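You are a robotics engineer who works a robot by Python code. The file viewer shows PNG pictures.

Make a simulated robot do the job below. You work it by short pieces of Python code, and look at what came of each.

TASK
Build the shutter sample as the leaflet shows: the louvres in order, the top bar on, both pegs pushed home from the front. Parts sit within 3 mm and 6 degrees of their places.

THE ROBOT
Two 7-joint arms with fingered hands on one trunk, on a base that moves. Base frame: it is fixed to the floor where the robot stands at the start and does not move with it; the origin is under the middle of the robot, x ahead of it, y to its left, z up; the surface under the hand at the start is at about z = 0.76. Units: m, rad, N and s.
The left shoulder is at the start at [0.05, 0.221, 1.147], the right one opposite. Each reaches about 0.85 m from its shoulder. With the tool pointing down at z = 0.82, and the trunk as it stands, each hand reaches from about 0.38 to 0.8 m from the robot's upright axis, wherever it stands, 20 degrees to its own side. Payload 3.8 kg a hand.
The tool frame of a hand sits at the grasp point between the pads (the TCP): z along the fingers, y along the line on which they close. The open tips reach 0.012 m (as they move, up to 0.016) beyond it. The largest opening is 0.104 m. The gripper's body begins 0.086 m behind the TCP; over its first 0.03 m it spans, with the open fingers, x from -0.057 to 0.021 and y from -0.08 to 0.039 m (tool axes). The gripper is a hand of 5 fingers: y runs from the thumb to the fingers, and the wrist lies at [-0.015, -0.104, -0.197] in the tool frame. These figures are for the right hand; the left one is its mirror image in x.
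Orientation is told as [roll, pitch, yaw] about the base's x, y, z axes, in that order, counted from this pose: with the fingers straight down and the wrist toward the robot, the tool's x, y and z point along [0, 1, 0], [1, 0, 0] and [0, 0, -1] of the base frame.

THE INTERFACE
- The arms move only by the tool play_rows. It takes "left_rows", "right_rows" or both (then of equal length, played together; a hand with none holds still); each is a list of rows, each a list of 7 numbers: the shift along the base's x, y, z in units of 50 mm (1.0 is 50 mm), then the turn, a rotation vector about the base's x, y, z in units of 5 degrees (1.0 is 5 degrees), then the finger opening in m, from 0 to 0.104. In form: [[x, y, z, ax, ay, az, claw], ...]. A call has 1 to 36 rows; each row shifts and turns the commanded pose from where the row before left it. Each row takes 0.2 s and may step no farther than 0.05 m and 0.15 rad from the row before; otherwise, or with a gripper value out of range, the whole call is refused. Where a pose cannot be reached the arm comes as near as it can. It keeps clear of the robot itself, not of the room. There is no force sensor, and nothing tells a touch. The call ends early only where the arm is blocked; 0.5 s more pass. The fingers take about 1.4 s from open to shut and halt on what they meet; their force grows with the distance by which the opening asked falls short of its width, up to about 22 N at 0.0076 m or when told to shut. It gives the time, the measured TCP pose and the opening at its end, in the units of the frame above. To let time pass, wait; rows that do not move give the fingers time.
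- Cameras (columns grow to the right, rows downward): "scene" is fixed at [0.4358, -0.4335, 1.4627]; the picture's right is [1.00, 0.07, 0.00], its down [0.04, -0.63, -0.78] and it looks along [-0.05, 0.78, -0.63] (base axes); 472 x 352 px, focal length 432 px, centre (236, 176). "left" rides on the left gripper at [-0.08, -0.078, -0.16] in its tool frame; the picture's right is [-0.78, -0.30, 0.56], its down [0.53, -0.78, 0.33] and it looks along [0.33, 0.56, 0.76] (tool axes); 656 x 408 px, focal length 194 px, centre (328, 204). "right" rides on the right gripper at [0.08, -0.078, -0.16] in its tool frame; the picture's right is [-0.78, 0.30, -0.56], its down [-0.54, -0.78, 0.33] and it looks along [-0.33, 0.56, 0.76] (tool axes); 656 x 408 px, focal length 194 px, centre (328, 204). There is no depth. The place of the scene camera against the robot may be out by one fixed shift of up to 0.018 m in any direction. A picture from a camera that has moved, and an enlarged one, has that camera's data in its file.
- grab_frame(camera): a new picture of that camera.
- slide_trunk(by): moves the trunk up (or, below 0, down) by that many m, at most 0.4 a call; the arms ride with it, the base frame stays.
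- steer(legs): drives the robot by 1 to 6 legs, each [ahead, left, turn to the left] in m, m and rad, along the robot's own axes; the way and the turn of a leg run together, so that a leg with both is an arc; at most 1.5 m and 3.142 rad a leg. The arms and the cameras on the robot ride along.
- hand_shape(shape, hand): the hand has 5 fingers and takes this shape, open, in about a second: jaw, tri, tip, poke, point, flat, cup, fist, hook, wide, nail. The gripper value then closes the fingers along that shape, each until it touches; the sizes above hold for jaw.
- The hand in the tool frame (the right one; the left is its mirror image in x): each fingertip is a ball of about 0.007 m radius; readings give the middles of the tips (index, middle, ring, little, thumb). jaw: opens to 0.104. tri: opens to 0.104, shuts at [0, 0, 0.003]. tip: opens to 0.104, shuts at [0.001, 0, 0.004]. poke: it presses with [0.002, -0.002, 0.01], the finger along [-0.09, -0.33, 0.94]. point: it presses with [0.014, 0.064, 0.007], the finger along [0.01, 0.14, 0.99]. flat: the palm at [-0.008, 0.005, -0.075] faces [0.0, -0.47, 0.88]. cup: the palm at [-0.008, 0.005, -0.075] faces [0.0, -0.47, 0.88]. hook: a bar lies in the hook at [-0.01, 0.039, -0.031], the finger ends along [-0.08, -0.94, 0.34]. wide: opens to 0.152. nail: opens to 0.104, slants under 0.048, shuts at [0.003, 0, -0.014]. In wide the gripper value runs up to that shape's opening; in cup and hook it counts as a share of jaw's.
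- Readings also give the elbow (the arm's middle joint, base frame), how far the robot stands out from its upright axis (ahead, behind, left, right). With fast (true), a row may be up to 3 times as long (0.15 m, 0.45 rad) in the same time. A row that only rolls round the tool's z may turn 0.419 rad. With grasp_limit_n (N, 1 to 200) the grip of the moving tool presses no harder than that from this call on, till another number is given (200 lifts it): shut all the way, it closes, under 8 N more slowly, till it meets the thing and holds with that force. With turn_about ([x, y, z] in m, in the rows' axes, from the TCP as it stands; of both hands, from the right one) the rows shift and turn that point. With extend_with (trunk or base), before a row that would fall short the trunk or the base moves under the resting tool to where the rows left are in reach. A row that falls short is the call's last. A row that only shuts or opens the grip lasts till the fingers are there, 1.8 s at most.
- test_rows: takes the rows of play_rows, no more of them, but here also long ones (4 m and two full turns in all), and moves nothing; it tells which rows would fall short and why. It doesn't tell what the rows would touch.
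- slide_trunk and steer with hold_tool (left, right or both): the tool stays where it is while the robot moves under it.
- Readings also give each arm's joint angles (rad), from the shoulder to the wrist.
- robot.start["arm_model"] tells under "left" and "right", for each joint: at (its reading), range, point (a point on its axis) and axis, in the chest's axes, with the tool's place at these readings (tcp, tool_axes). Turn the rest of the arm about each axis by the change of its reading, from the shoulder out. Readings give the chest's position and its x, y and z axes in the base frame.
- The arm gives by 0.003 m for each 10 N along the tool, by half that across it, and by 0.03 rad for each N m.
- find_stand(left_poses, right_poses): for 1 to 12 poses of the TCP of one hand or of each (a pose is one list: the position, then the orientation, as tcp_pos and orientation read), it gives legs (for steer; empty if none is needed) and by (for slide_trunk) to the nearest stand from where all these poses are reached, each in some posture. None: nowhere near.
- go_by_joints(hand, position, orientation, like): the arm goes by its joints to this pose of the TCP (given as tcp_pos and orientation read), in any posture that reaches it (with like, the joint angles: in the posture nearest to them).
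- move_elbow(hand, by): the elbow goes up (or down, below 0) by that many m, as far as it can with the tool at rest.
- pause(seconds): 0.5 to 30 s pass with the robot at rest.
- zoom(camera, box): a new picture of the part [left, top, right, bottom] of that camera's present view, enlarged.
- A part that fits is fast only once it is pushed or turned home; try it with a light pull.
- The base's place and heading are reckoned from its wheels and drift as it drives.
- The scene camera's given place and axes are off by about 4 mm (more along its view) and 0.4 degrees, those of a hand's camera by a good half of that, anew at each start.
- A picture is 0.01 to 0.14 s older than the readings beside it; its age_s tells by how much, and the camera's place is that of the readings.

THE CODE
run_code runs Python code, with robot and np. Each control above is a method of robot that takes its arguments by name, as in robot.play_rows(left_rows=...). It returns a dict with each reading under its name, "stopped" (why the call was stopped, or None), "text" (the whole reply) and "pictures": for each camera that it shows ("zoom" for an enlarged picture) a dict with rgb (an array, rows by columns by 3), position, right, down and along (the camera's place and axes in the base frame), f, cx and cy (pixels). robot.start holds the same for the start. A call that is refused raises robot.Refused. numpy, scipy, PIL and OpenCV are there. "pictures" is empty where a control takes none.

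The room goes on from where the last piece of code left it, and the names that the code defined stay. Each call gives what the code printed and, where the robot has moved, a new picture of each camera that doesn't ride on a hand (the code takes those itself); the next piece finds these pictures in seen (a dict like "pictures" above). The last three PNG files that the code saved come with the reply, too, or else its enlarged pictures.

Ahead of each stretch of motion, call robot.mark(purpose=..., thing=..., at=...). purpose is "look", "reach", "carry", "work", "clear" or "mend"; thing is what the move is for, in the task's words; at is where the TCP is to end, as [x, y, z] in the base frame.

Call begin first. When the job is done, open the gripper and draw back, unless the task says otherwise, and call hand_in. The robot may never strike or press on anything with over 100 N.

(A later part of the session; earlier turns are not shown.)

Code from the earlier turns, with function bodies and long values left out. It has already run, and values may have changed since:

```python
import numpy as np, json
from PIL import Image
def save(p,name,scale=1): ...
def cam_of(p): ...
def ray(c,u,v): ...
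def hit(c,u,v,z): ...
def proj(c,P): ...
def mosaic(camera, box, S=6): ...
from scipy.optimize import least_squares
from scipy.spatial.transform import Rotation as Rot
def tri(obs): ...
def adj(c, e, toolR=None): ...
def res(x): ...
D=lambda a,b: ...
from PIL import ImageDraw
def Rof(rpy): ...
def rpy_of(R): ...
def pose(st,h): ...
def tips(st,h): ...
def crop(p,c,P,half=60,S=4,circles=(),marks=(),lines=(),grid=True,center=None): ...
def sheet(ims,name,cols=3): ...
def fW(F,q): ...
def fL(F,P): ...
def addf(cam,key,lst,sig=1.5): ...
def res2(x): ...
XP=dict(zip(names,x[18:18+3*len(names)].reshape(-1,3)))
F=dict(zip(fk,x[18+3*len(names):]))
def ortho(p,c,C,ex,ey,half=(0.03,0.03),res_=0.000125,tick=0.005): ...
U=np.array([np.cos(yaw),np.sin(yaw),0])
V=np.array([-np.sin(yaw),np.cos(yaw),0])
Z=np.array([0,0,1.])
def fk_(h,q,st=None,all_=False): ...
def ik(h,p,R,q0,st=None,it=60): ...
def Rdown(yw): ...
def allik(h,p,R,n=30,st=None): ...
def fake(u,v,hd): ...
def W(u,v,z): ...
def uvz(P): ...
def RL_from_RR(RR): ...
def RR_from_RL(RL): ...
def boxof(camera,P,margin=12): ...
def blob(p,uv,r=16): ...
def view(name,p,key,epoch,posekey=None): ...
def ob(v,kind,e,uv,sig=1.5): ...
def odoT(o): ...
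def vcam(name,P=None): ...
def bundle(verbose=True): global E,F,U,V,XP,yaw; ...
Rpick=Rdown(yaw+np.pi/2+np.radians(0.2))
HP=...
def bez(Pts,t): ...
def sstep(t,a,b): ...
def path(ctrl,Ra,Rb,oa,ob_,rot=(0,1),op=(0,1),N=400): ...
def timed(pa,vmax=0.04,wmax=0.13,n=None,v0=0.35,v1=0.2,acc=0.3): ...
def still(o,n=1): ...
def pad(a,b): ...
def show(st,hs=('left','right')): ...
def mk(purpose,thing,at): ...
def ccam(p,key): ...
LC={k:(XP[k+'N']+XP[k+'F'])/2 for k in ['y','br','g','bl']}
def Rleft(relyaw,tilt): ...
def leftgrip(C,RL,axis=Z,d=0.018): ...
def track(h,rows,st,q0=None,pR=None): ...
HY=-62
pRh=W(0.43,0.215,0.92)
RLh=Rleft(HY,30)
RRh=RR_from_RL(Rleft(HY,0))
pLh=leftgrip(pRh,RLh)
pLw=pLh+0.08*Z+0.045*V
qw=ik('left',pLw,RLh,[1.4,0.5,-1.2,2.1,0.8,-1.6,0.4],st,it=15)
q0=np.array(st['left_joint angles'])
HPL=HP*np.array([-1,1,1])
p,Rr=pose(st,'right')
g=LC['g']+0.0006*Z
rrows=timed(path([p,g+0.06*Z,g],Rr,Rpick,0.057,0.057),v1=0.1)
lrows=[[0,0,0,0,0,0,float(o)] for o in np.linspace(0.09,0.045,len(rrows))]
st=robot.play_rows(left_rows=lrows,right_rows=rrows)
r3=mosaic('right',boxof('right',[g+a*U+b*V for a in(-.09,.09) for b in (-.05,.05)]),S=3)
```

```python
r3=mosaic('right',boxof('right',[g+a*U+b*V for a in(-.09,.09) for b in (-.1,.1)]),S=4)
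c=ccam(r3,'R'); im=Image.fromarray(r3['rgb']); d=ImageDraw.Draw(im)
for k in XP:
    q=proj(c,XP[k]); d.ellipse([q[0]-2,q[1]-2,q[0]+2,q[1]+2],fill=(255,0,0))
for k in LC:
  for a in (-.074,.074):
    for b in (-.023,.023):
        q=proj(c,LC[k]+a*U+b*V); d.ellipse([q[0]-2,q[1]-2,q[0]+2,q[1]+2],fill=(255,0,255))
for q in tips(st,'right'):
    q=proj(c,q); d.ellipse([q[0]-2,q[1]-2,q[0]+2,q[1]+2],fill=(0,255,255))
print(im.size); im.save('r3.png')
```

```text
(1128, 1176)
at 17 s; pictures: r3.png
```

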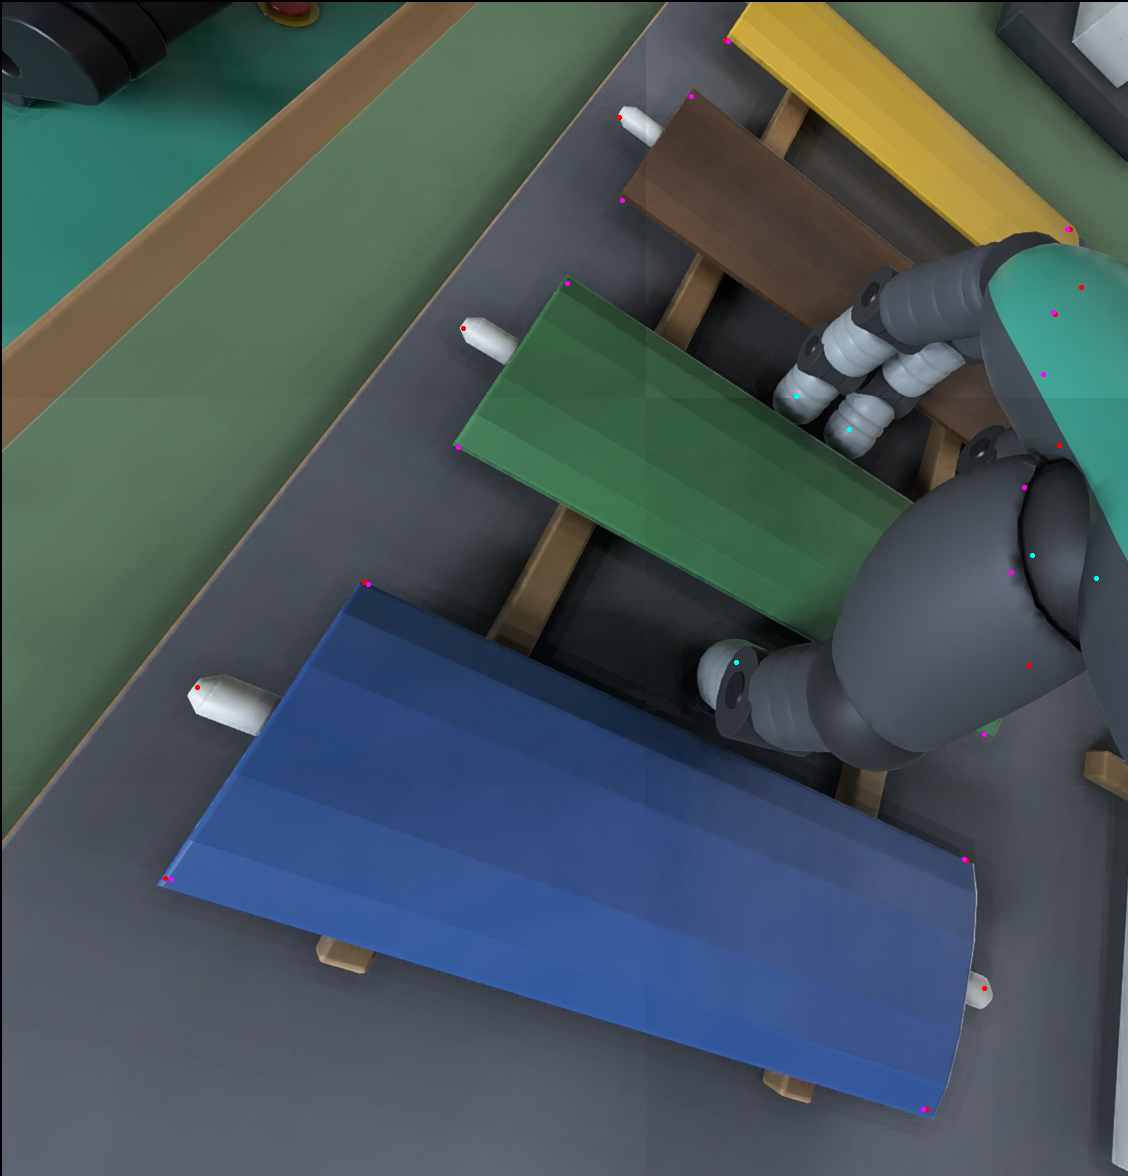

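```python
view('r3',r3,'R',1)
for k,uv in dict(y_NR=(725,38),brN=(621,113),gN=(463,325),blN=(192,689),bl_NL=(362,581),bl_NR=(158,885),bl_FL=(972,859),bl_FR=(934,1117),blF=(990,993)).items(): ob('r3','P',k,uv,2)
bundle(False)
LC={k:(XP[k+'N']+XP[k+'F'])/2 for k in ['y','br','g','bl']}
print({k:uvz(v) for k,v in LC.items()},{k:round(v,4) for k,v in F.items()})
D=lambda a,b:np.linalg.norm(XP[a]-XP[b]); print(D('blN','blF'),D('bl_NL','bl_NR'),D('bl_NL','bl_FL'),D('bl_NR','bl_FR'))
st=robot.play_rows(right_rows=still(0.0),grasp_limit_n=12); show(st,['right'])
r4=mosaic('right',boxof('right',[g+a*U+b*V for a in(-.09,.09) for b in (-.04,.04)]),S=4); save(r4,'r4.png')
```

```text
{'y': array([0.4744, 0.1245, 0.7821]), 'br': array([0.4744, 0.0493, 0.7821]), 'g': array([ 0.4745, -0.0258,  0.7821]), 'bl': array([ 0.4746, -0.1008,  0.7822])} {'x': 0.3578, 'y': 0.5833, 'yaw': 0.3818, 'zr': 0.8088, 'zb': 0.7789, 'z0': 0.7623, 'zp': 0.9587, 'zt': 0.9963, 'zh0': 0.9771, 'zh1': 0.9852, 'p': 0.0481, 's': 0.1184, 'a': 0.0194, 'b': 0.0116, 'c': 0.0169, 'l': 0.1381, 't': 0.0059, 'k': 0.0128, 'hw': 0.0045, 'bl': 0.1496, 'bf': 0.0489, 'bb': 0.0488}
0.17249455912106004 0.04606880895901762 0.1485168903946408 0.14917209433483078
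t 18.4 stopped None chest [-0.0881, 0.2567, 1.1527] base [-0.099, 0.2561, 0.361]
right uvz [ 0.474  -0.0256  0.7812] rpy_rel [ 0.11  0.   90.08] open 0.0239 q [0.89, 1.035, -0.929, 1.44, 1.847, -1.292, -1.436] elbow [ 0.17 -0.19  1.04]
    tips [[0.008, 0.0128, 0.0021], [-0.0091, 0.0139, 0.0016], [-0.0236, -0.0066, -0.0606], [-0.0357, -0.0089, -0.0662], [0.0013, -0.0096, -0.0005]]
at 18 s; pictures: scene, r4.png
```

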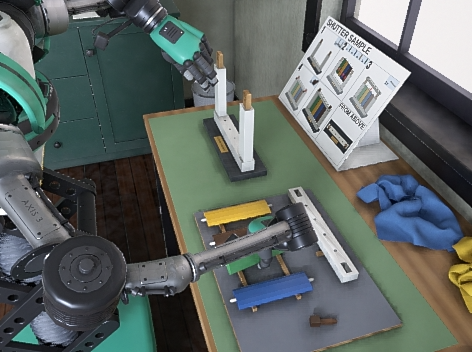

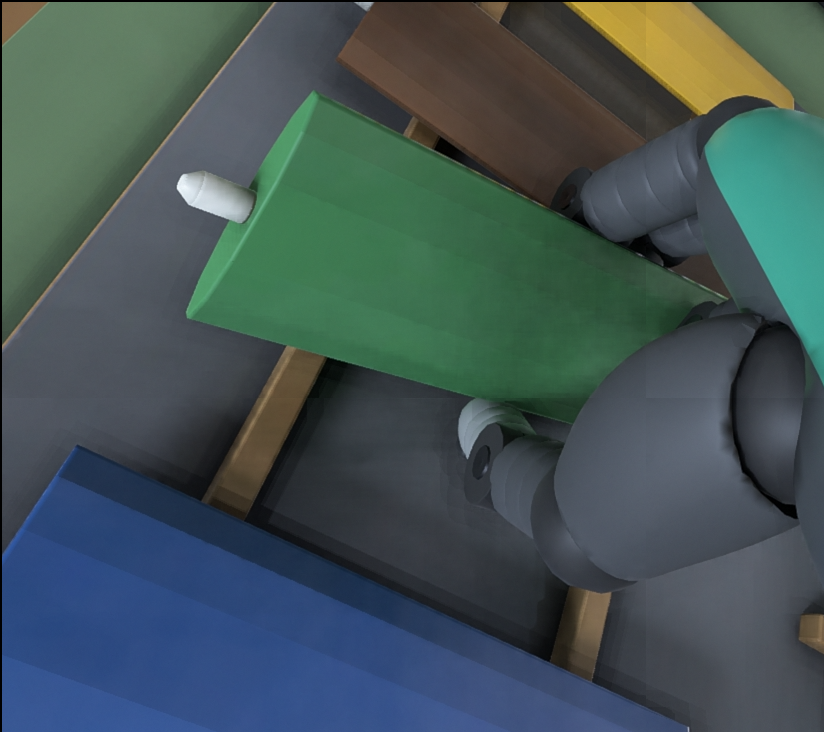

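```python
bx=[g+a*U+b*V+c*Z for a in(-.1,.1) for b in (-.05,.05) for c in (0,0.05)]
s4=mosaic('scene',boxof('scene',bx,5),S=6); save(s4,'s4.png',1.5)
l4=mosaic('left',boxof('left',bx,5),S=6); save(l4,'l4.png',1.5)
r4=mosaic('right',boxof('right',bx,5),S=3); save(r4,'r4.png')
```

```text
at 18 s; pictures: s4.png, l4.png, r4.png
```

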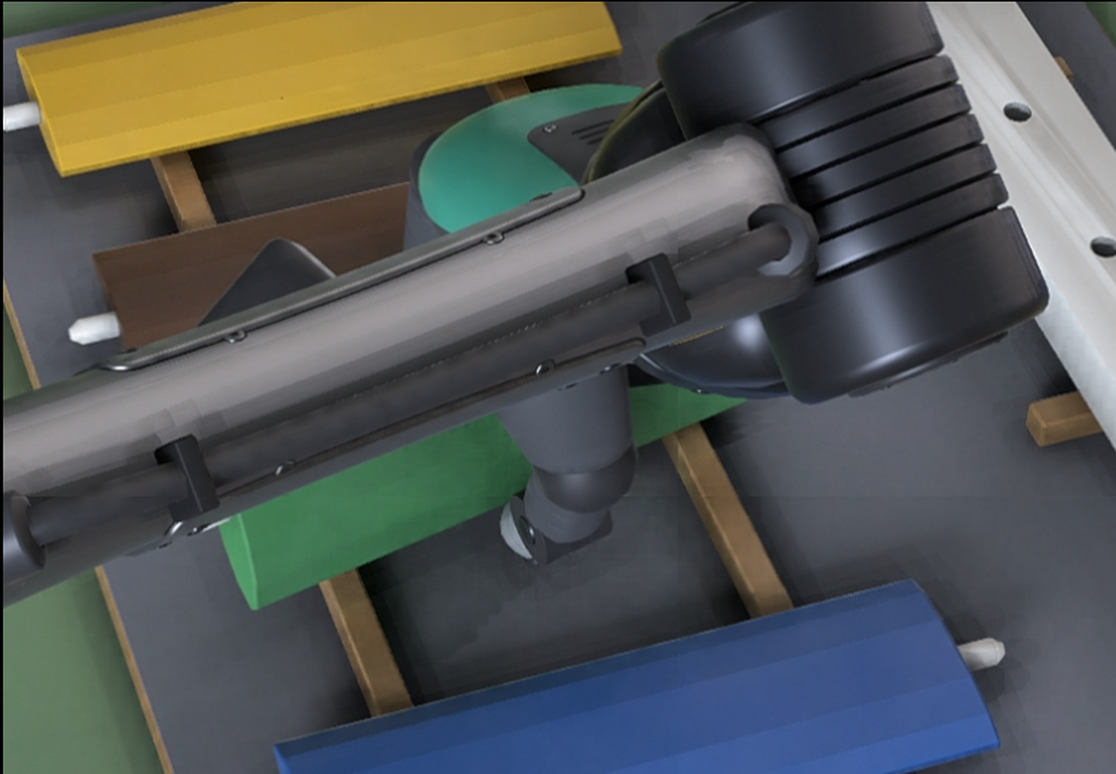

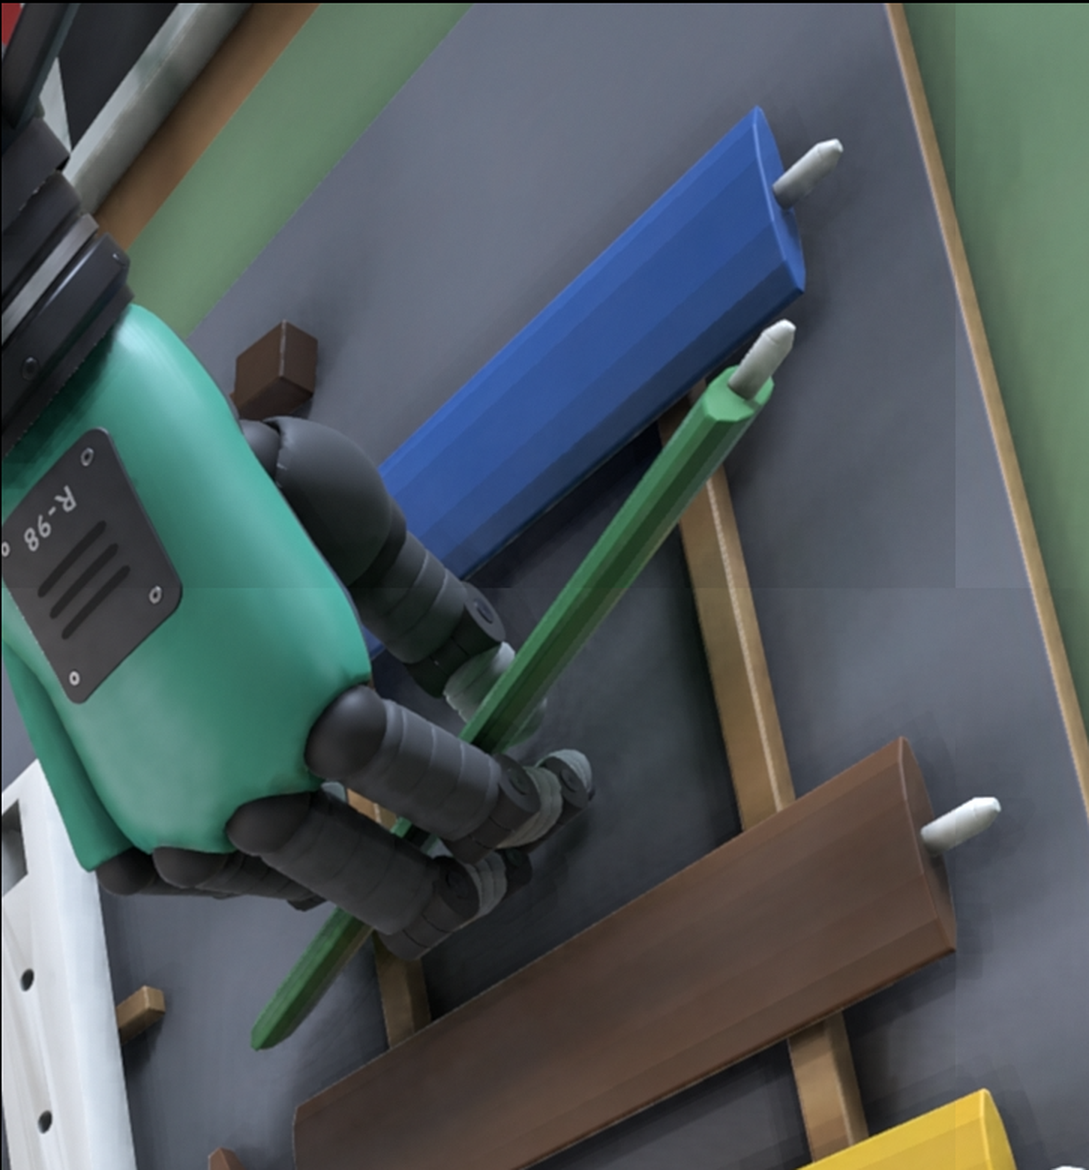

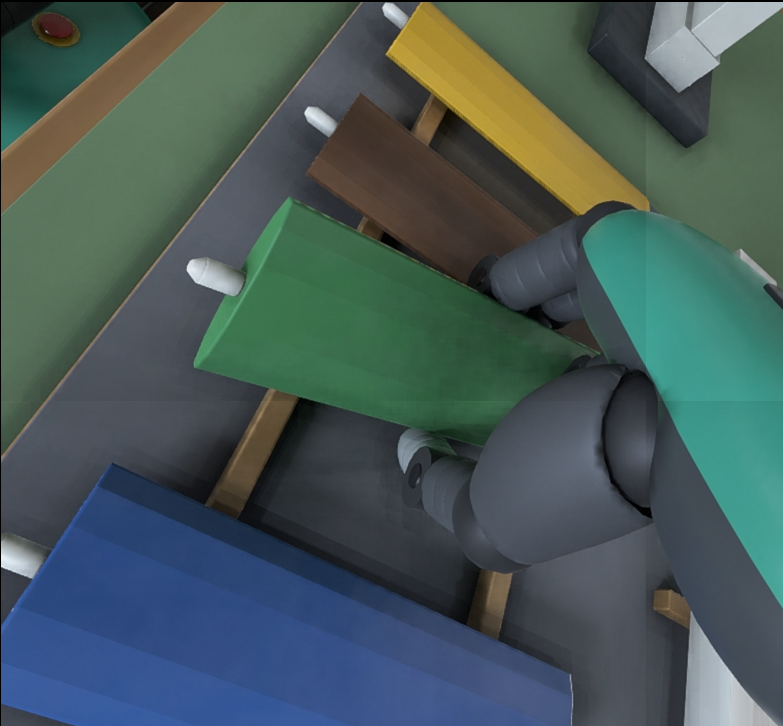

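```python
LH,LW,LP=0.0744,0.023,0.0862
def fitpose(obs,p0,R0_,lines=(),prior=None,verbose=True):
    # obs: (cam, local point, uv, sigma); lines: (cam, localA, localB, uv, sigma)
    def rr(x):
        Rr=Rot.from_rotvec(x[3:]).as_matrix()@R0_; p=p0+x[:3]; r=[]
        for c,q,uv,sg in obs: r+=list((proj(c,p+Rr@np.array(q))-np.array(uv))/sg)
        for c,A,B,uv,sg in lines:
            a=proj(c,p+Rr@np.array(A)); b=proj(c,p+Rr@np.array(B)); n=np.array([-(b-a)[1],(b-a)[0]]); n/=np.linalg.norm(n); r.append((np.array(uv)-a)@n/sg)
        r+=list(x/(np.array([.05]*3+[1.]*3) if prior is None else np.array(prior)))
        return np.array(r)
    so=least_squares(rr,np.zeros(6),x_scale=[.001]*3+[.01]*3)
    sd=np.sqrt(np.diag(np.linalg.inv(so.jac.T@so.jac)))
    if verbose: print('res',so.fun[:-6].round(1),'sd',sd)
    return p0+so.x[:3],Rot.from_rotvec(so.x[3:]).as_matrix()@R0_
# louvre local axes: x along length (to the near/top end), y across the width, z thickness
cr,cl,cs=ccam(r4,'R'),ccam(l4,'L'),ccam(s4,'S'); k=1/1.5
obs=[(cr,(LP,0,0),(189,266),2),(cr,(LH,LW,0),(291,198),2),(cr,(LH,-LW,0),(194,364),2),
(cl,(LP,0,0),(788*k,325*k),3),(cl,(LH,LW,0),(720*k,418*k),3),(cl,(-LH,LW,0),(260*k,1047*k),3),(cs,(LH,-LW,0),(254*k,609*k),2)]
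lines=[(cs,(LH,-LW,0),(-LH,-LW,0),(690*k,427*k),2),(cr,(LH,-LW,0),(-LH,-LW,0),(480,445),2)]
pl,Rl=fitpose(obs,g+0.02*Z,Rpick@Rot.from_euler('x',-0.9).as_matrix(),lines)
pR,RR=pose(st,'right'); print('in tool',RR.T@(pl-pR),np.degrees(Rot.from_matrix(RR.T@Rl).as_euler('xyz')))
for q in [(LH,-LW,0),(0,-LW,0),(-LH,-LW,0),(LH,LW,0),(0,LW,0),(-LH,LW,0)]: print(q,uvz(pl+Rl@q),RR.T@(pl+Rl@q-pR))
print(robot.grab_frame(camera='scene').keys())
```

```text
res [ 0.6 -0.7 -0.8  0.3  0.9  0.3  0.7 -0.8 -0.6  0.2  0.1 -0.2 -0.1  0.4 -0.2  0.2] sd [0.0003 0.0003 0.0006 0.0176 0.013  0.0055]
in tool [ 0.003   0.0096 -0.0203] [-46.8008   9.5001 -17.1227]
(0.0744, -0.023, 0) [ 0.403  -0.0535  0.7974] [ 0.0711 -0.0279 -0.016 ]
(0, -0.023, 0) [ 0.473  -0.0318  0.785 ] [ 0.001  -0.0063 -0.0038]
(-0.0744, -0.023, 0) [ 0.5431 -0.0101  0.7725] [-0.0691  0.0153  0.0085]
(0.0744, 0.023, 0) [ 0.399  -0.0218  0.8305] [ 0.0751  0.0039 -0.0491]
(0, 0.023, 0) [ 0.4691 -0.0001  0.818 ] [ 0.005   0.0255 -0.0368]
(-0.0744, 0.023, 0) [0.5391 0.0216 0.8056] [-0.0652  0.0471 -0.0245]
dict_keys(['stopped', 'text', 'taken', 'pictures'])
at 18 s; pictures: none, as the robot has not moved
```

```python
inhandR=(RR.T@(pl-pR),RR.T@Rl)
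mk('carry','green louvre',pRh)
st=robot.play_rows(right_rows=[[0,0,0.1,0,0,0,0.0],[0,0,0.15,0,0,0,0.0],[0,0,0.15,0,0,0,0.0]]); show(st,['right'])
LPTS=[(LP,0,0),(-LP,0,0),(LH,LW,0),(LH,-LW,0),(-LH,LW,0),(-LH,-LW,0)]
def overlay(p,key,P,name,scale=1,extra=()):
    c=ccam(p,key); im=Image.fromarray(p['rgb']); 
    if scale!=1: im=im.resize((int(im.width*scale),int(im.height*scale)),Image.LANCZOS)
    d=ImageDraw.Draw(im)
    for col,PP in (((255,0,0),P),((0,255,255),extra)):
        for Q in PP:
            q=proj(c,Q)*scale; d.ellipse([q[0]-2,q[1]-2,q[0]+2,q[1]+2],fill=col)
    if name: im.save(name)
    return im
def held(st,h,ih): p,Rr=pose(st,h); return p+Rr@ih[0],Rr@ih[1]
pl,Rl=held(st,'right',inhandR); P=pl+np.array(LPTS)@Rl.T
r5=mosaic('right',boxof('right',P,15),S=3); l5=mosaic('left',boxof('left',P,15),S=6)
overlay(r5,'R',P,'r5.png'); overlay(l5,'L',P,'l5.png')
```

```text
t 19.6 stopped None chest [-0.0881, 0.2567, 1.1527] base [-0.099, 0.2561, 0.361]
right uvz [ 0.4745 -0.0264  0.7998] rpy_rel [ 0.11  0.   90.08] open 0.006 q [0.908, 1.058, -0.911, 1.475, 1.855, -1.316, -1.403] elbow [ 0.17 -0.2   1.04]
    tips [[0.0075, 0.0045, 0.0028], [-0.0094, 0.0063, 0.0014], [-0.0252, -0.0052, -0.0657], [-0.0371, -0.0053, -0.0712], [0.0003, -0.0041, 0.0004]]
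at 20 s; pictures: scene, r5.png, l5.png
```

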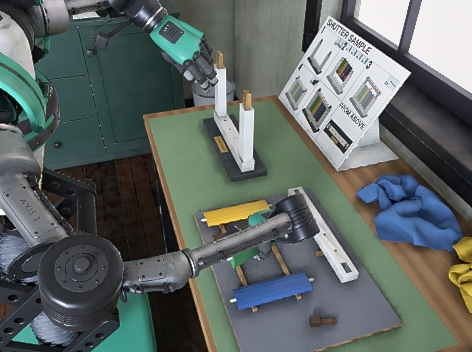

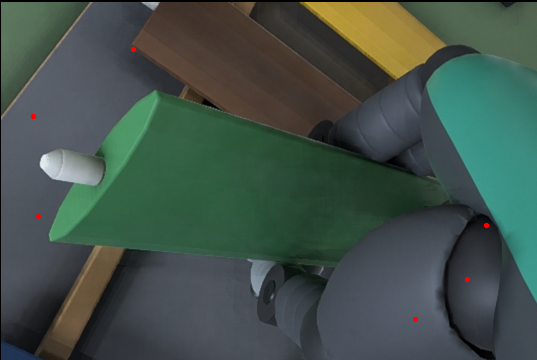

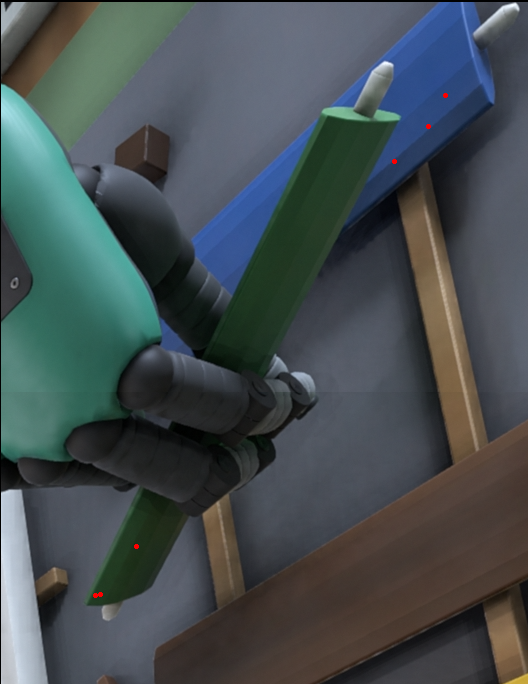

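```python
s5=mosaic('scene',boxof('scene',P,12),S=6); save(s5,'s5.png',1.5)
cr,cl=ccam(r5,'R'),ccam(l5,'L')
obs=[(cr,(LP,0,0),(42,161),2),(cr,(LH,LW,0),(157,91),2),(cr,(LH,-LW,0),(50,239),2),
(cl,(LP,0,0),(386,64),3),(cl,(LH,LW,0),(323,111),3),(cl,(LH,-LW,0),(400,117),3),(cl,(-LH,LW,0),(87,605),3),(cl,(-LH,-LW,0),(152,588),3),(cl,(-LP,0,0),(107,618),3)]
pl,Rl=fitpose(obs,pl,Rl)
pR,RR=pose(st,'right'); print('in tool',RR.T@(pl-pR),np.degrees(Rot.from_matrix(RR.T@Rl).as_euler('xyz')))
for q in [(LH,-LW,0),(0,-LW,0),(-LH,-LW,0),(LH,LW,0),(0,LW,0),(-LH,LW,0)]: print(q,uvz(pl+Rl@q),RR.T@(pl+Rl@q-pR))
c0=pR-0.03*RR[:,2]; bx=[c0+a*U+b*V+c*Z for a in(-.04,.04) for b in (-.04,.04) for c in (-0.04,0.04)]
save(mosaic('right',boxof('right',bx,2),S=6),'r5z.png'); save(mosaic('left',boxof('left',bx,2),S=6),'l5z.png',2)
```

```text
res [ 0.5  0.2 -0.8  0.8  1.3 -1.2  0.7 -0.8  0.7  0.1 -1.2 -0.4 -0.1  0.1  0.6 -2.1  0.1  1. ] sd [0.0004 0.0004 0.0006 0.0111 0.0098 0.0075]
in tool [ 0.0028  0.0115 -0.029 ] [-66.292   11.3527 -27.9295]
(0.0744, -0.023, 0) [ 0.408  -0.0593  0.823 ] [ 0.0666 -0.0328 -0.023 ]
(0, -0.023, 0) [ 0.4724 -0.0251  0.8082] [ 0.0021  0.0014 -0.0084]
(-0.0744, -0.023, 0) [0.5368 0.0092 0.7934] [-0.0623  0.0355  0.0063]
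(0.0744, 0.023, 0) [ 0.4068 -0.0391  0.8643] [ 0.0679 -0.0126 -0.0643]
(0, 0.023, 0) [ 0.4711 -0.0048  0.8495] [ 0.0035  0.0216 -0.0497]
(-0.0744, 0.023, 0) [0.5355 0.0294 0.8347] [-0.061   0.0558 -0.035 ]
at 20 s; pictures: s5.png, r5z.png, l5z.png
```

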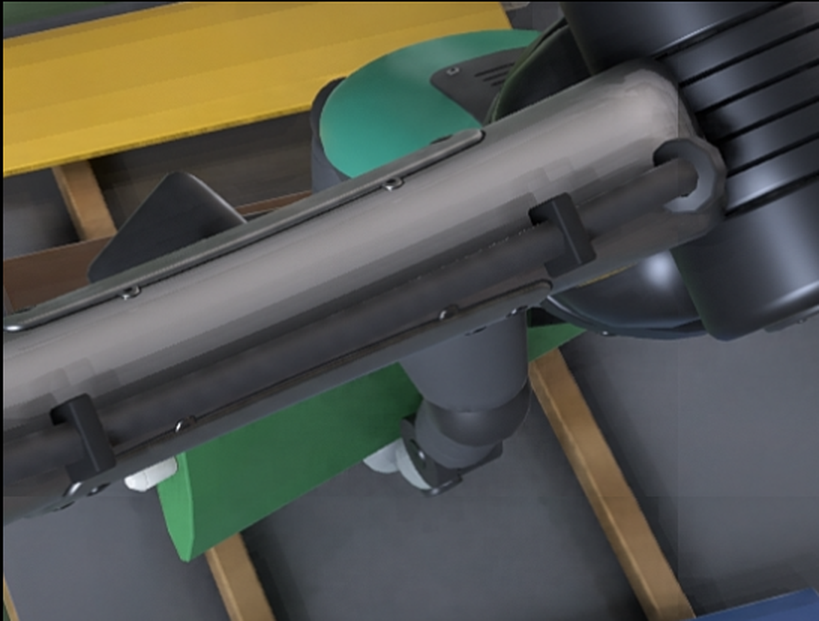

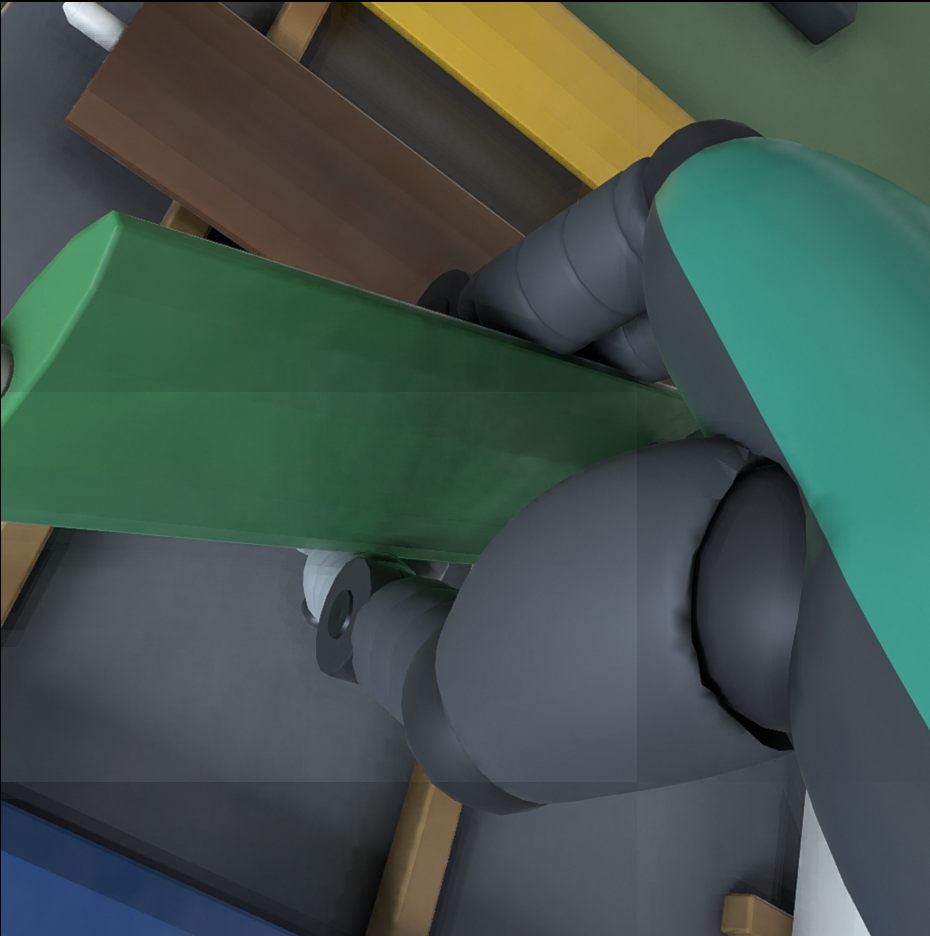

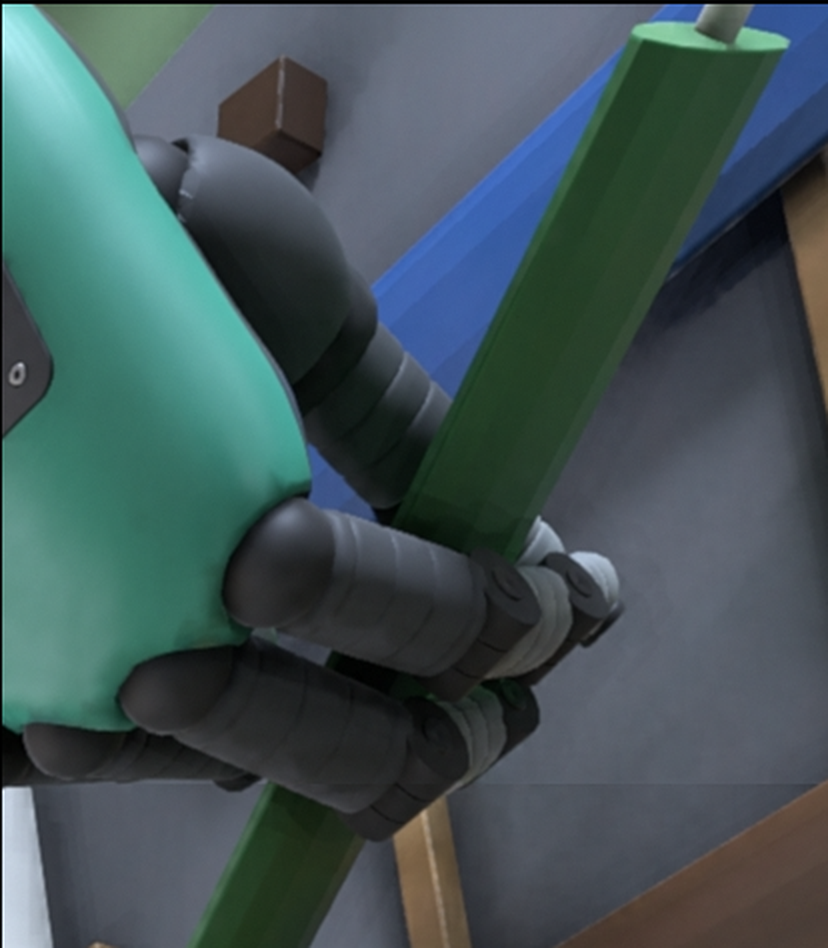

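```python
inhandR=(RR.T@(pl-pR),RR.T@Rl)
def left_for(pl,Rl,tilt=30,d=0.018,off=0.0):
    ax,w=Rl[:,0],Rl[:,1]
    R_=np.stack([w,np.cross(-ax,w),-ax],1)@Rot.from_euler('y',np.radians(tilt)).as_matrix()
    return pl+ax*(LH-d)+w*off-0.004*R_[:,2],R_
def louvR(az,inc,roll):
    a=np.cos(inc)*(np.cos(az)*U+np.sin(az)*V)+np.sin(inc)*Z; h=np.cross(a,Z); h/=np.linalg.norm(h); up=np.cross(h,a)
    w=np.cos(roll)*h+np.sin(roll)*up
    return np.stack([a,w,np.cross(a,w)],1)
a=Rl[:,0]; h=np.cross(a,Z); h/=np.linalg.norm(h); print('now az',np.degrees(np.arctan2(a@V,a@U))%360,'roll',np.degrees(np.arctan2(Rl[:,1]@np.cross(h,a),Rl[:,1]@h)))
out=[]
for az in (170,150,130,110,90):
  for roll in (30,50,66,90,115):
    for pos in ((0.46,0.12,0.97),(0.48,0.1,1.03)):
        Rl2=louvR(np.radians(az),np.radians(15),np.radians(roll)); pl2=W(*pos)
        RR2=Rl2@inhandR[1].T; pR2=pl2-RR2@inhandR[0]; pL2,RL2=left_for(pl2,Rl2)
        a_=ik('right',pR2,RR2,st['right_joint angles'],st,it=30); b_=ik('left',pL2,RL2,st['left_joint angles'],st,it=30)
        if a_[1]<1e-3 and b_[1]<1e-3: print(az,roll,pos,'R',a_[0].round(1),round(a_[2],2),'L',b_[0].round(1),round(b_[2],2),'Lcam z',(pL2+RL2@[-.08,-.078,-.16])[2].round(2),'Lwrist',uvz(pL2+RL2@[.015,-.104,-.197]).round(2),'turn',round(np.degrees(Rot.from_matrix(RL2@RLh.T).magnitude())))
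```

```text
now az 208.01815088532754 roll 66.34679124496697
170 30 (0.46, 0.12, 0.97) R [ 1.7  0.8 -1.4  1.9  1.4 -1.6 -0. ] 0.38 L [ 0.7  0.  -1.6  1.7 -1.5 -1.5  0.8] 0.45 Lcam z 0.87 Lwrist [0.2  0.14 0.9 ] turn 78
170 30 (0.48, 0.1, 1.03) R [ 1.8  0.8 -1.4  1.8  1.5 -1.7 -0.1] 0.33 L [ 0.9 -0.  -1.6  1.8 -1.4 -1.5  0.7] 0.37 Lcam z 0.93 Lwrist [0.22 0.12 0.96] turn 78
170 50 (0.46, 0.12, 0.97) R [ 1.4  1.  -1.1  2.   1.4 -1.4 -0. ] 0.49 L [ 0.9  0.2 -1.7  1.9 -1.4 -1.4  0.6] 0.59 Lcam z 0.85 Lwrist [0.2  0.19 0.9 ] turn 75
170 50 (0.48, 0.1, 1.03) R [ 1.5  1.  -1.1  1.9  1.5 -1.5 -0.1] 0.5 L [ 1.   0.1 -1.7  1.9 -1.2 -1.4  0.5] 0.52 Lcam z 0.91 Lwrist [0.22 0.17 0.96] turn 75
170 66 (0.46, 0.12, 0.97) R [ 1.1  1.1 -0.9  2.1  1.5 -1.2 -0.1] 0.43 L [ 1.   0.3 -1.8  2.  -1.3 -1.3  0.4] 0.52 Lcam z 0.85 Lwrist [0.21 0.22 0.91] turn 76
170 66 (0.48, 0.1, 1.03) R [ 1.3  1.1 -0.9  2.   1.6 -1.3 -0.1] 0.54 L [ 1.2  0.2 -1.7  2.  -1.  -1.3  0.4] 0.48 Lcam z 0.91 Lwrist [0.23 0.2  0.97] turn 76
170 90 (0.46, 0.12, 0.97) R [ 0.8  1.3 -0.8  2.1  1.8 -0.7 -0.2] 0.39 L [ 1.2  0.4 -1.8  2.2 -1.  -1.1  0.1] 0.35 Lcam z 0.86 Lwrist [0.23 0.27 0.95] turn 83
170 90 (0.48, 0.1, 1.03) R [ 0.9  1.3 -0.7  2.   1.8 -0.9 -0.2] 0.47 L [ 1.4  0.4 -1.8  2.2 -0.7 -1.1  0. ] 0.33 Lcam z 0.92 Lwrist [0.25 0.25 1.01] turn 83
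170 115 (0.46, 0.12, 0.97) R [ 0.1  1.1 -0.2  2.1  2.1 -0.5 -0.6] 0.41 L [ 1.4  0.5 -1.8  2.3 -0.5 -0.9 -0.4] 0.23 Lcam z 0.91 Lwrist [0.25 0.29 1.  ] turn 95
170 115 (0.48, 0.1, 1.03) R [ 0.3  1.2 -0.2  2.1  2.1 -0.6 -0.5] 0.44 L [ 1.5  0.5 -1.7  2.3 -0.3 -0.9 -0.4] 0.24 Lcam z 0.97 Lwrist [0.27 0.27 1.06] turn 95
150 30 (0.46, 0.12, 0.97) R [ 1.7  0.8 -1.5  1.9  1.4 -1.7  0.3] 0.34 L [ 0.8  0.3 -1.7  2.  -1.5 -1.3  1.1] 0.54 Lcam z 0.87 Lwrist [0.22 0.23 0.9 ] turn 75
150 30 (0.48, 0.1, 1.03) R [ 1.9  0.8 -1.5  1.8  1.5 -1.7  0.2] 0.3 L [ 1.   0.3 -1.6  2.  -1.3 -1.3  1. ] 0.49 Lcam z 0.93 Lwrist [0.24 0.21 0.96] turn 75
150 50 (0.46, 0.12, 0.97) R [ 1.4  1.  -1.1  2.1  1.3 -1.5  0.4] 0.42 L [ 0.9  0.5 -1.7  2.  -1.5 -1.1  0.9] 0.48 Lcam z 0.85 Lwrist [0.24 0.27 0.9 ] turn 77
150 50 (0.48, 0.1, 1.03) R [ 1.5  1.  -1.2  2.   1.4 -1.5  0.3] 0.48 L [ 1.1  0.4 -1.6  2.1 -1.3 -1.   0.8] 0.43 Lcam z 0.91 Lwrist [0.26 0.25 0.96] turn 77
150 66 (0.46, 0.12, 0.97) R [ 1.1  1.1 -1.   2.2  1.2 -1.2  0.4] 0.3 L [ 1.   0.6 -1.7  2.1 -1.5 -0.8  0.8] 0.42 Lcam z 0.85 Lwrist [0.26 0.3  0.91] turn 81
150 66 (0.48, 0.1, 1.03) R [ 1.3  1.1 -0.9  2.1  1.4 -1.3  0.4] 0.4 L [ 1.1  0.5 -1.6  2.1 -1.3 -0.8  0.7] 0.38 Lcam z 0.91 Lwrist [0.28 0.28 0.97] turn 81
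150 90 (0.46, 0.12, 0.97) R [ 0.8  1.4 -0.9  2.3  1.  -0.6  0.7] 0.19 L [ 1.   0.7 -1.6  2.2 -1.5 -0.4  0.6] 0.35 Lcam z 0.86 Lwrist [0.29 0.34 0.95] turn 92
150 90 (0.48, 0.1, 1.03) R [ 1.   1.4 -0.8  2.3  1.3 -0.7  0.5] 0.25 L [ 1.1  0.7 -1.5  2.2 -1.  -0.4  0.3] 0.33 Lcam z 0.92 Lwrist [0.31 0.32 1.01] turn 92
150 115 (0.46, 0.12, 0.97) R [ 0.8  1.4 -1.1  2.3  2.5  0.3 -0.8] 0.19 L [ 1.2  0.8 -1.6  2.2 -0.6 -0.2 -0.3] 0.29 Lcam z 0.91 Lwrist [0.32 0.35 1.  ] turn 107
130 30 (0.46, 0.12, 0.97) R [ 1.7  0.8 -1.5  1.9  1.4 -1.7  0.7] 0.3 L [ 0.8  0.6 -1.5  2.1 -1.7 -0.8  1.5] 0.46 Lcam z 0.87 Lwrist [0.27 0.31 0.9 ] turn 77
130 30 (0.48, 0.1, 1.03) R [ 1.9  0.8 -1.5  1.8  1.5 -1.7  0.5] 0.26 L [ 0.8  0.5 -1.4  2.1 -1.5 -0.7  1.4] 0.41 Lcam z 0.93 Lwrist [0.29 0.29 0.96] turn 77
130 50 (0.46, 0.12, 0.97) R [ 1.4  1.  -1.2  2.1  1.2 -1.6  0.8] 0.38 L [ 0.9  0.7 -1.5  2.  -2.  -0.7  1.6] 0.5 Lcam z 0.85 Lwrist [0.31 0.34 0.9 ] turn 83
130 50 (0.48, 0.1, 1.03) R [ 1.6  1.  -1.2  2.   1.3 -1.6  0.7] 0.41 L [ 0.9  0.6 -1.3  2.1 -1.8 -0.5  1.5] 0.45 Lcam z 0.91 Lwrist [0.33 0.32 0.96] turn 83
130 66 (0.46, 0.12, 0.97) R [ 1.1  1.1 -1.   2.3  1.  -1.4  0.9] 0.22 L [ 1.1  0.7 -1.7  2.  -2.1 -0.7  1.7] 0.52 Lcam z 0.85 Lwrist [0.34 0.36 0.91] turn 90
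130 66 (0.48, 0.1, 1.03) R [ 1.3  1.1 -1.   2.2  1.2 -1.4  0.8] 0.31 L [ 0.3  0.3 -0.6  2.  -1.1  0.5  0.3] 0.48 Lcam z 0.91 Lwrist [0.36 0.34 0.97] turn 90
130 90 (0.46, 0.12, 0.97) R [ 0.7  1.3 -0.8  2.5  0.5 -1.   1.2] 0.05 L [ 0.5  0.6 -0.8  2.  -0.8  0.6 -0.1] 0.54 Lcam z 0.86 Lwrist [0.38 0.38 0.95] turn 104
130 90 (0.48, 0.1, 1.03) R [ 0.9  1.3 -0.8  2.4  0.8 -1.   1.1] 0.1 L [ 0.8  0.6 -1.   2.  -0.6  0.4 -0.2] 0.53 Lcam z 0.92 Lwrist [0.4  0.36 1.01] turn 104
130 115 (0.46, 0.12, 0.97) R [ 0.8  1.3 -1.2  2.5  2.7  0.8 -1. ] 0.05 L [ 1.2  0.8 -1.5  2.  -0.4  0.5 -0.6] 0.55 Lcam z 0.91 Lwrist [0.41 0.39 1.  ] turn 121
130 115 (0.48, 0.1, 1.03) R [-0.4  2.1  0.2  2.5  2.8  0.9 -0.5] 0.03 L [ 1.5  0.8 -1.6  1.9 -0.1  0.4 -0.6] 0.57 Lcam z 0.97 Lwrist [0.43 0.37 1.06] turn 121
110 30 (0.46, 0.12, 0.97) R [ 1.8  0.8 -1.5  1.9  1.5 -1.7  1. ] 0.27 L [ 0.1  0.2 -0.5  1.9 -0.8  0.6  0.5] 0.58 Lcam z 0.87 Lwrist [0.35 0.36 0.9 ] turn 83
110 30 (0.48, 0.1, 1.03) R [ 1.9  0.8 -1.6  1.8  1.6 -1.8  0.9] 0.23 L [ 0.3  0.3 -0.6  2.  -0.7  0.4  0.5] 0.53 Lcam z 0.93 Lwrist [0.37 0.34 0.96] turn 83
110 50 (0.46, 0.12, 0.97) R [ 1.5  0.9 -1.3  2.1  1.1 -1.7  1.2] 0.35 L [ 0.3  0.4 -0.6  1.8 -0.6  0.8  0.2] 0.7 Lcam z 0.85 Lwrist [0.39 0.38 0.9 ] turn 92
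110 50 (0.48, 0.1, 1.03) R [ 1.7  0.9 -1.3  2.   1.3 -1.7  1.1] 0.32 L [ 0.5  0.4 -0.8  1.9 -0.4  0.6  0.2] 0.66 Lcam z 0.91 Lwrist [0.41 0.36 0.96] turn 92
110 66 (0.46, 0.12, 0.97) R [ 1.2  1.  -1.1  2.3  0.8 -1.6  1.3] 0.2 L [ 0.6  0.5 -0.8  1.7 -0.4  0.9 -0.1] 0.79 Lcam z 0.85 Lwrist [0.43 0.39 0.91] turn 101
110 66 (0.48, 0.1, 1.03) R [ 1.4  1.  -1.1  2.2  1.  -1.6  1.2] 0.28 L [ 0.8  0.6 -1.   1.8 -0.2  0.7 -0.1] 0.76 Lcam z 0.91 Lwrist [0.45 0.37 0.97] turn 101
110 90 (0.46, 0.12, 0.97) R [ 0.7  1.  -0.8  2.5  0.2 -1.5  1.5] 0.02 L [ 1.   0.6 -1.2  1.6 -0.2  1.  -0.4] 0.89 Lcam z 0.86 Lwrist [0.47 0.39 0.95] turn 117
110 90 (0.48, 0.1, 1.03) R [ 1.   1.1 -0.8  2.5  0.5 -1.5  1.4] 0.05 L [ 1.3  0.6 -1.4  1.6 -0.   0.9 -0.4] 0.89 Lcam z 0.92 Lwrist [0.49 0.37 1.01] turn 117
110 115 (0.46, 0.12, 0.97) R [ 0.4  1.  -0.9  2.5  2.6  1.3 -1.3] 0.04 L [ 1.4  0.6 -1.6  1.6 -0.2  1.  -0.7] 0.93 Lcam z 0.91 Lwrist [0.5  0.39 1.  ] turn 135
90 30 (0.46, 0.12, 0.97) R [ 1.8  0.7 -1.6  1.8  1.5 -1.8  1.3] 0.24 L [ 0.7  0.6 -1.1  1.7  0.1  0.8  0.2] 0.86 Lcam z 0.87 Lwrist [0.44 0.38 0.9 ] turn 92
90 30 (0.48, 0.1, 1.03) R [ 1.9  0.7 -1.6  1.7  1.7 -1.8  1.2] 0.2 L [ 1.   0.6 -1.2  1.7  0.3  0.7  0.1] 0.83 Lcam z 0.93 Lwrist [0.46 0.36 0.96] turn 92
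90 50 (0.46, 0.12, 0.97) R [ 1.6  0.8 -1.4  2.1  1.2 -1.8  1.6] 0.25 L [ 1.   0.6 -1.3  1.5  0.1  1.1 -0. ] 0.88 Lcam z 0.85 Lwrist [0.48 0.38 0.9 ] turn 104
90 50 (0.48, 0.1, 1.03) R [ 1.8  0.9 -1.4  2.   1.3 -1.8  1.5] 0.23 L [ 1.2  0.5 -1.4  1.5  0.3  1.1 -0. ] 0.94 Lcam z 0.91 Lwrist [0.5  0.36 0.96] turn 104
90 66 (0.46, 0.12, 0.97) R [ 1.4  0.9 -1.2  2.3  0.8 -1.8  1.7] 0.19 L [ 1.1  0.5 -1.4  1.3  0.1  1.3 -0.2] 0.69 Lcam z 0.85 Lwrist [0.52 0.38 0.91] turn 114
90 66 (0.48, 0.1, 1.03) R [ 1.6  0.9 -1.3  2.2  1.  -1.8  1.6] 0.21 L [ 1.3  0.5 -1.5  1.3  0.2  1.3 -0.2] 0.75 Lcam z 0.91 Lwrist [0.54 0.36 0.97] turn 114
90 90 (0.46, 0.12, 0.97) R [ 0.7  0.7 -0.9  2.4 -0.1 -1.9  1.5] 0.1 L [ 1.3  0.4 -1.6  1.1 -0.   1.5 -0.5] 0.49 Lcam z 0.86 Lwrist [0.56 0.37 0.95] turn 132
90 90 (0.48, 0.1, 1.03) R [ 1.1  0.8 -1.   2.4  0.3 -1.9  1.6] 0.1 L [ 1.5  0.3 -1.6  1.1  0.1  1.5 -0.4] 0.5 Lcam z 0.92 Lwrist [0.58 0.35 1.01] turn 132
90 115 (0.46, 0.12, 0.97) R [ 0.1  0.3 -0.7  2.4 -0.9 -1.4  1.5] 0.15 L [ 1.5  0.3 -1.7  1.  -0.2  1.6 -0.7] 0.4 Lcam z 0.91 Lwrist [0.59 0.36 1.  ] turn 151
90 115 (0.48, 0.1, 1.03) R [ 1.   0.8 -1.2  2.4 -0.3 -1.9  1.9] 0.1 L [ 1.6  0.2 -1.7  0.9 -0.1  1.6 -0.7] 0.36 Lcam z 0.97 Lwrist [0.61 0.34 1.06] turn 151
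at 20 s; pictures: none, as the robot has not moved
```

```python
Rl2=louvR(np.radians(160),np.radians(15),np.radians(66)); pl2=W(0.53,0.10,1.02)
RR2=Rl2@inhandR[1].T; pR2=pl2-RR2@inhandR[0]; pL2,RL2=left_for(pl2,Rl2); pLpre=pL2+0.065*Rl2[:,0]
p,Rr=pose(st,'right'); rrows=timed(path([p,p+0.10*Z,pR2],Rr,RR2,0,0,rot=(0.1,1)),vmax=0.025,wmax=0.09,v0=0.25,v1=0.15,acc=0.2)
p,Rr=pose(st,'left'); lrows=timed(path([p,pLpre+0.05*Rl2[:,0],pLpre],Rr,RL2,0.044,0.04),n=len(rrows))
lrows,rrows=pad(lrows,rrows)
t=robot.test_rows(left_rows=lrows,right_rows=rrows)['text']; print(len(lrows),t); print(track('left',lrows,st)[-1],track('right',rrows,st)[-1])
if 'short' not in t:
    mk('carry','green louvre',pR2)
    st=robot.play_rows(left_rows=lrows,right_rows=rrows); show(st)
    pl,Rl=held(st,'right',inhandR); P=pl+np.array(LPTS)@Rl.T
    r6=mosaic('right',boxof('right',P,15),S=3); l6=mosaic('left',boxof('left',P,25),S=6); s6=mosaic('scene',boxof('scene',P,15),S=6)
    overlay(r6,'R',P,'r6.png'); overlay(l6,'L',P,'l6.png'); overlay(s6,'S',P,'s6.png')
```

```text
15 every row is in reach
left fingertips at the last pose, as now bent (base frame): [[0.344, 0.257, 1.055], [0.339, 0.262, 1.072], [0.273, 0.288, 1.059], [0.263, 0.291, 1.067], [0.332, 0.313, 1.04]]
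right fingertips at the last pose, as now bent (base frame): [[0.445, 0.287, 0.989], [0.46, 0.281, 0.989], [0.474, 0.264, 1.056], [0.485, 0.259, 1.061], [0.448, 0.276, 0.992]]
[ 1.6376  0.3218 -2.0807  2.1959 -0.9238 -1.4166  0.7036] [ 1.2735  0.9716 -0.9094  1.846   1.4468 -1.2997  0.0275]
t 23.3 stopped None chest [-0.0862, 0.2562, 1.1514] base [-0.099, 0.2561, 0.361]
left uvz [0.4147 0.1408 1.0495] rpy_rel [ 103.59  -23.09 -103.58] open 0.0407 q [1.635, 0.326, -2.079, 2.199, -0.929, -1.414, 0.703] elbow [0.34 0.55 1.11]
    tips [[-0.0083, 0.0272, 0.0041], [0.0085, 0.0279, 0.0031], [0.0243, -0.006, -0.0553], [0.0369, -0.0087, -0.0613], [-0.0005, -0.028, 0.0034]]
right uvz [0.5207 0.0903 0.9919] rpy_rel [ 2.98  1.78 42.46] open 0.0018 q [1.288, 0.983, -0.927, 1.854, 1.457, -1.288, 0.028] elbow [ 0.22 -0.18  1.09]
    tips [[0.0082, 0.004, 0.0023], [-0.0083, 0.0045, 0.0022], [-0.0252, -0.0052, -0.0657], [-0.0371, -0.0053, -0.0712], [-0.0001, -0.0042, 0.0009]]
at 23 s; pictures: scene, r6.png, l6.png, s6.png
```

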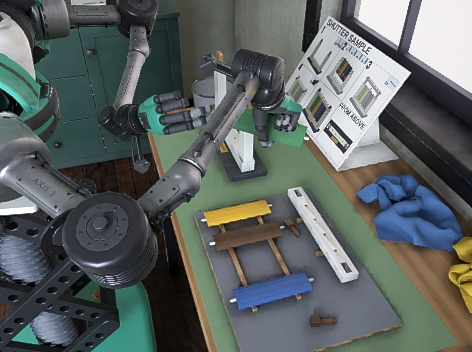

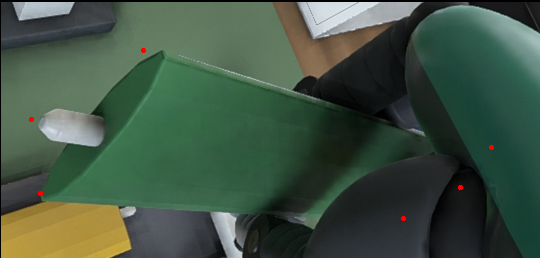

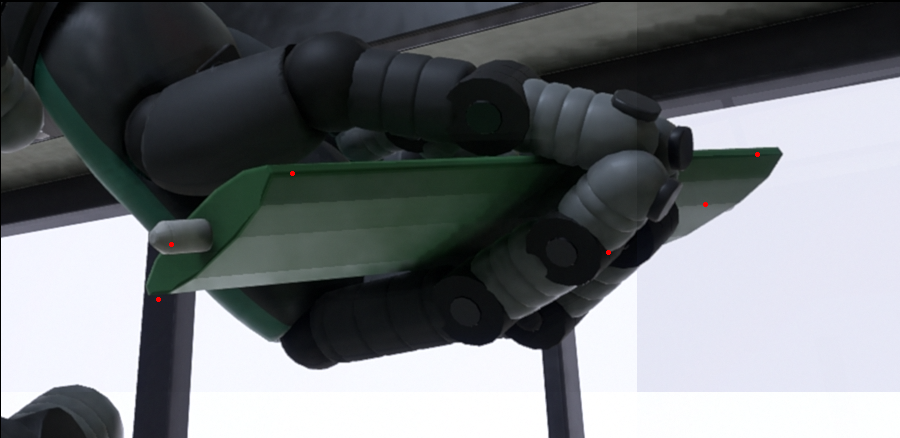

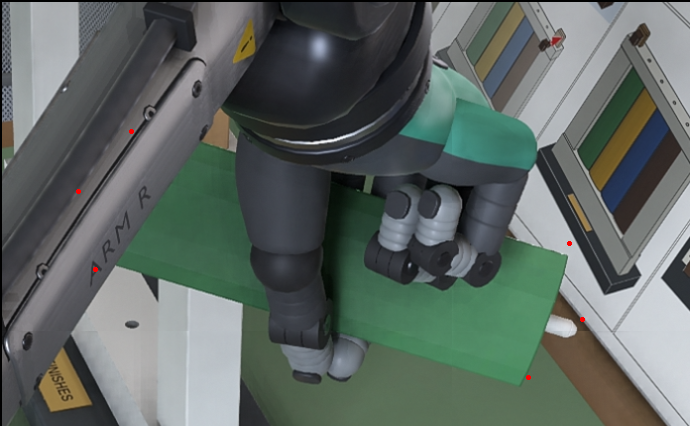

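```python
cr,cl,cs=ccam(r6,'R'),ccam(l6,'L'),ccam(s6,'S')
oR=[(cr,(LP,0,0),(41,124),2),(cr,(LH,LW,0),(163,50),2),(cr,(LH,-LW,0),(41,201),2)]
oL=[(cl,(LP,0,0),(151,236),3),(cl,(LH,LW,0),(149,291),3),(cl,(LH,-LW,0),(270,167),3),(cl,(-LH,-LW,0),(781,151),3)]
oS=[(cs,(-LH,LW,0),(567,257),2),(cs,(-LH,-LW,0),(522,385),2),(cs,(-LP,0,0),(577,330),2)]
lines=[(cr,(LH,-LW,0),(-LH,-LW,0),(250,214),2),(cr,(LH,LW,0),(-LH,LW,0),(420,133),2),(cs,(LH,-LW,0),(-LH,-LW,0),(120,267),2),(cs,(LH,LW,0),(-LH,LW,0),(205,143),2),(cl,(LH,LW,0),(-LH,LW,0),(420,273),3)]
pl,Rl=fitpose(oR+oL+oS,pl,Rl,lines)
pR,RR=pose(st,'right'); print('in tool',RR.T@(pl-pR),np.degrees(Rot.from_matrix(RR.T@Rl).as_euler('xyz')))
print(uvz(pl),uvz(Rl.T))
p_,R_=fitpose(oL,pl,Rl,lines[4:],prior=[.003]*3+[.03]*3); print(uvz(p_-pl),uvz(p_+R_[:,0]*0.056-pl-Rl[:,0]*0.056))
p_,R_=fitpose(oR,pl,Rl,lines[:2],prior=[.003]*3+[.03]*3); print(uvz(p_-pl),uvz(p_+R_[:,0]*0.056-pl-Rl[:,0]*0.056))
```

```text
res [ 0.8 -0.6 -0.8  1.2  1.5 -0.7  0.6  0.   0.2  0.5 -0.6 -0.7 -1.8  0.5 -0.5 -0.6 -1.2  1.1 -0.8  0.9  1.1  0.9 -0.7 -0.7  0.8] sd [0.0002 0.0002 0.0003 0.0094 0.0032 0.0046]
in tool [ 0.0027  0.0107 -0.0287] [-65.7902  14.9091 -28.9294]
[0.5285 0.099  1.0204] [[-0.899   0.3041  0.3152]
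 [ 0.4041  0.2983  0.8647]
 [ 0.1689  0.9048 -0.391 ]]
res [ 0.5  0.2  0.2  0.5 -0.5 -0.4 -0.1  0.5  0.8] sd [0.0018 0.0003 0.0009 0.0123 0.0089 0.0068]
[-0.0009  0.0005 -0.0009] [-0.0009  0.0005 -0.0007]
res [ 0.  -0.7 -0.1  0.6  0.1  0.2 -0.   0.2] sd [0.0005 0.0008 0.0018 0.0143 0.0141 0.0111]
[-0.0012 -0.0003  0.0008] [-0.0009 -0.0004  0.0016]
at 23 s; pictures: none, as the robot has not moved
```

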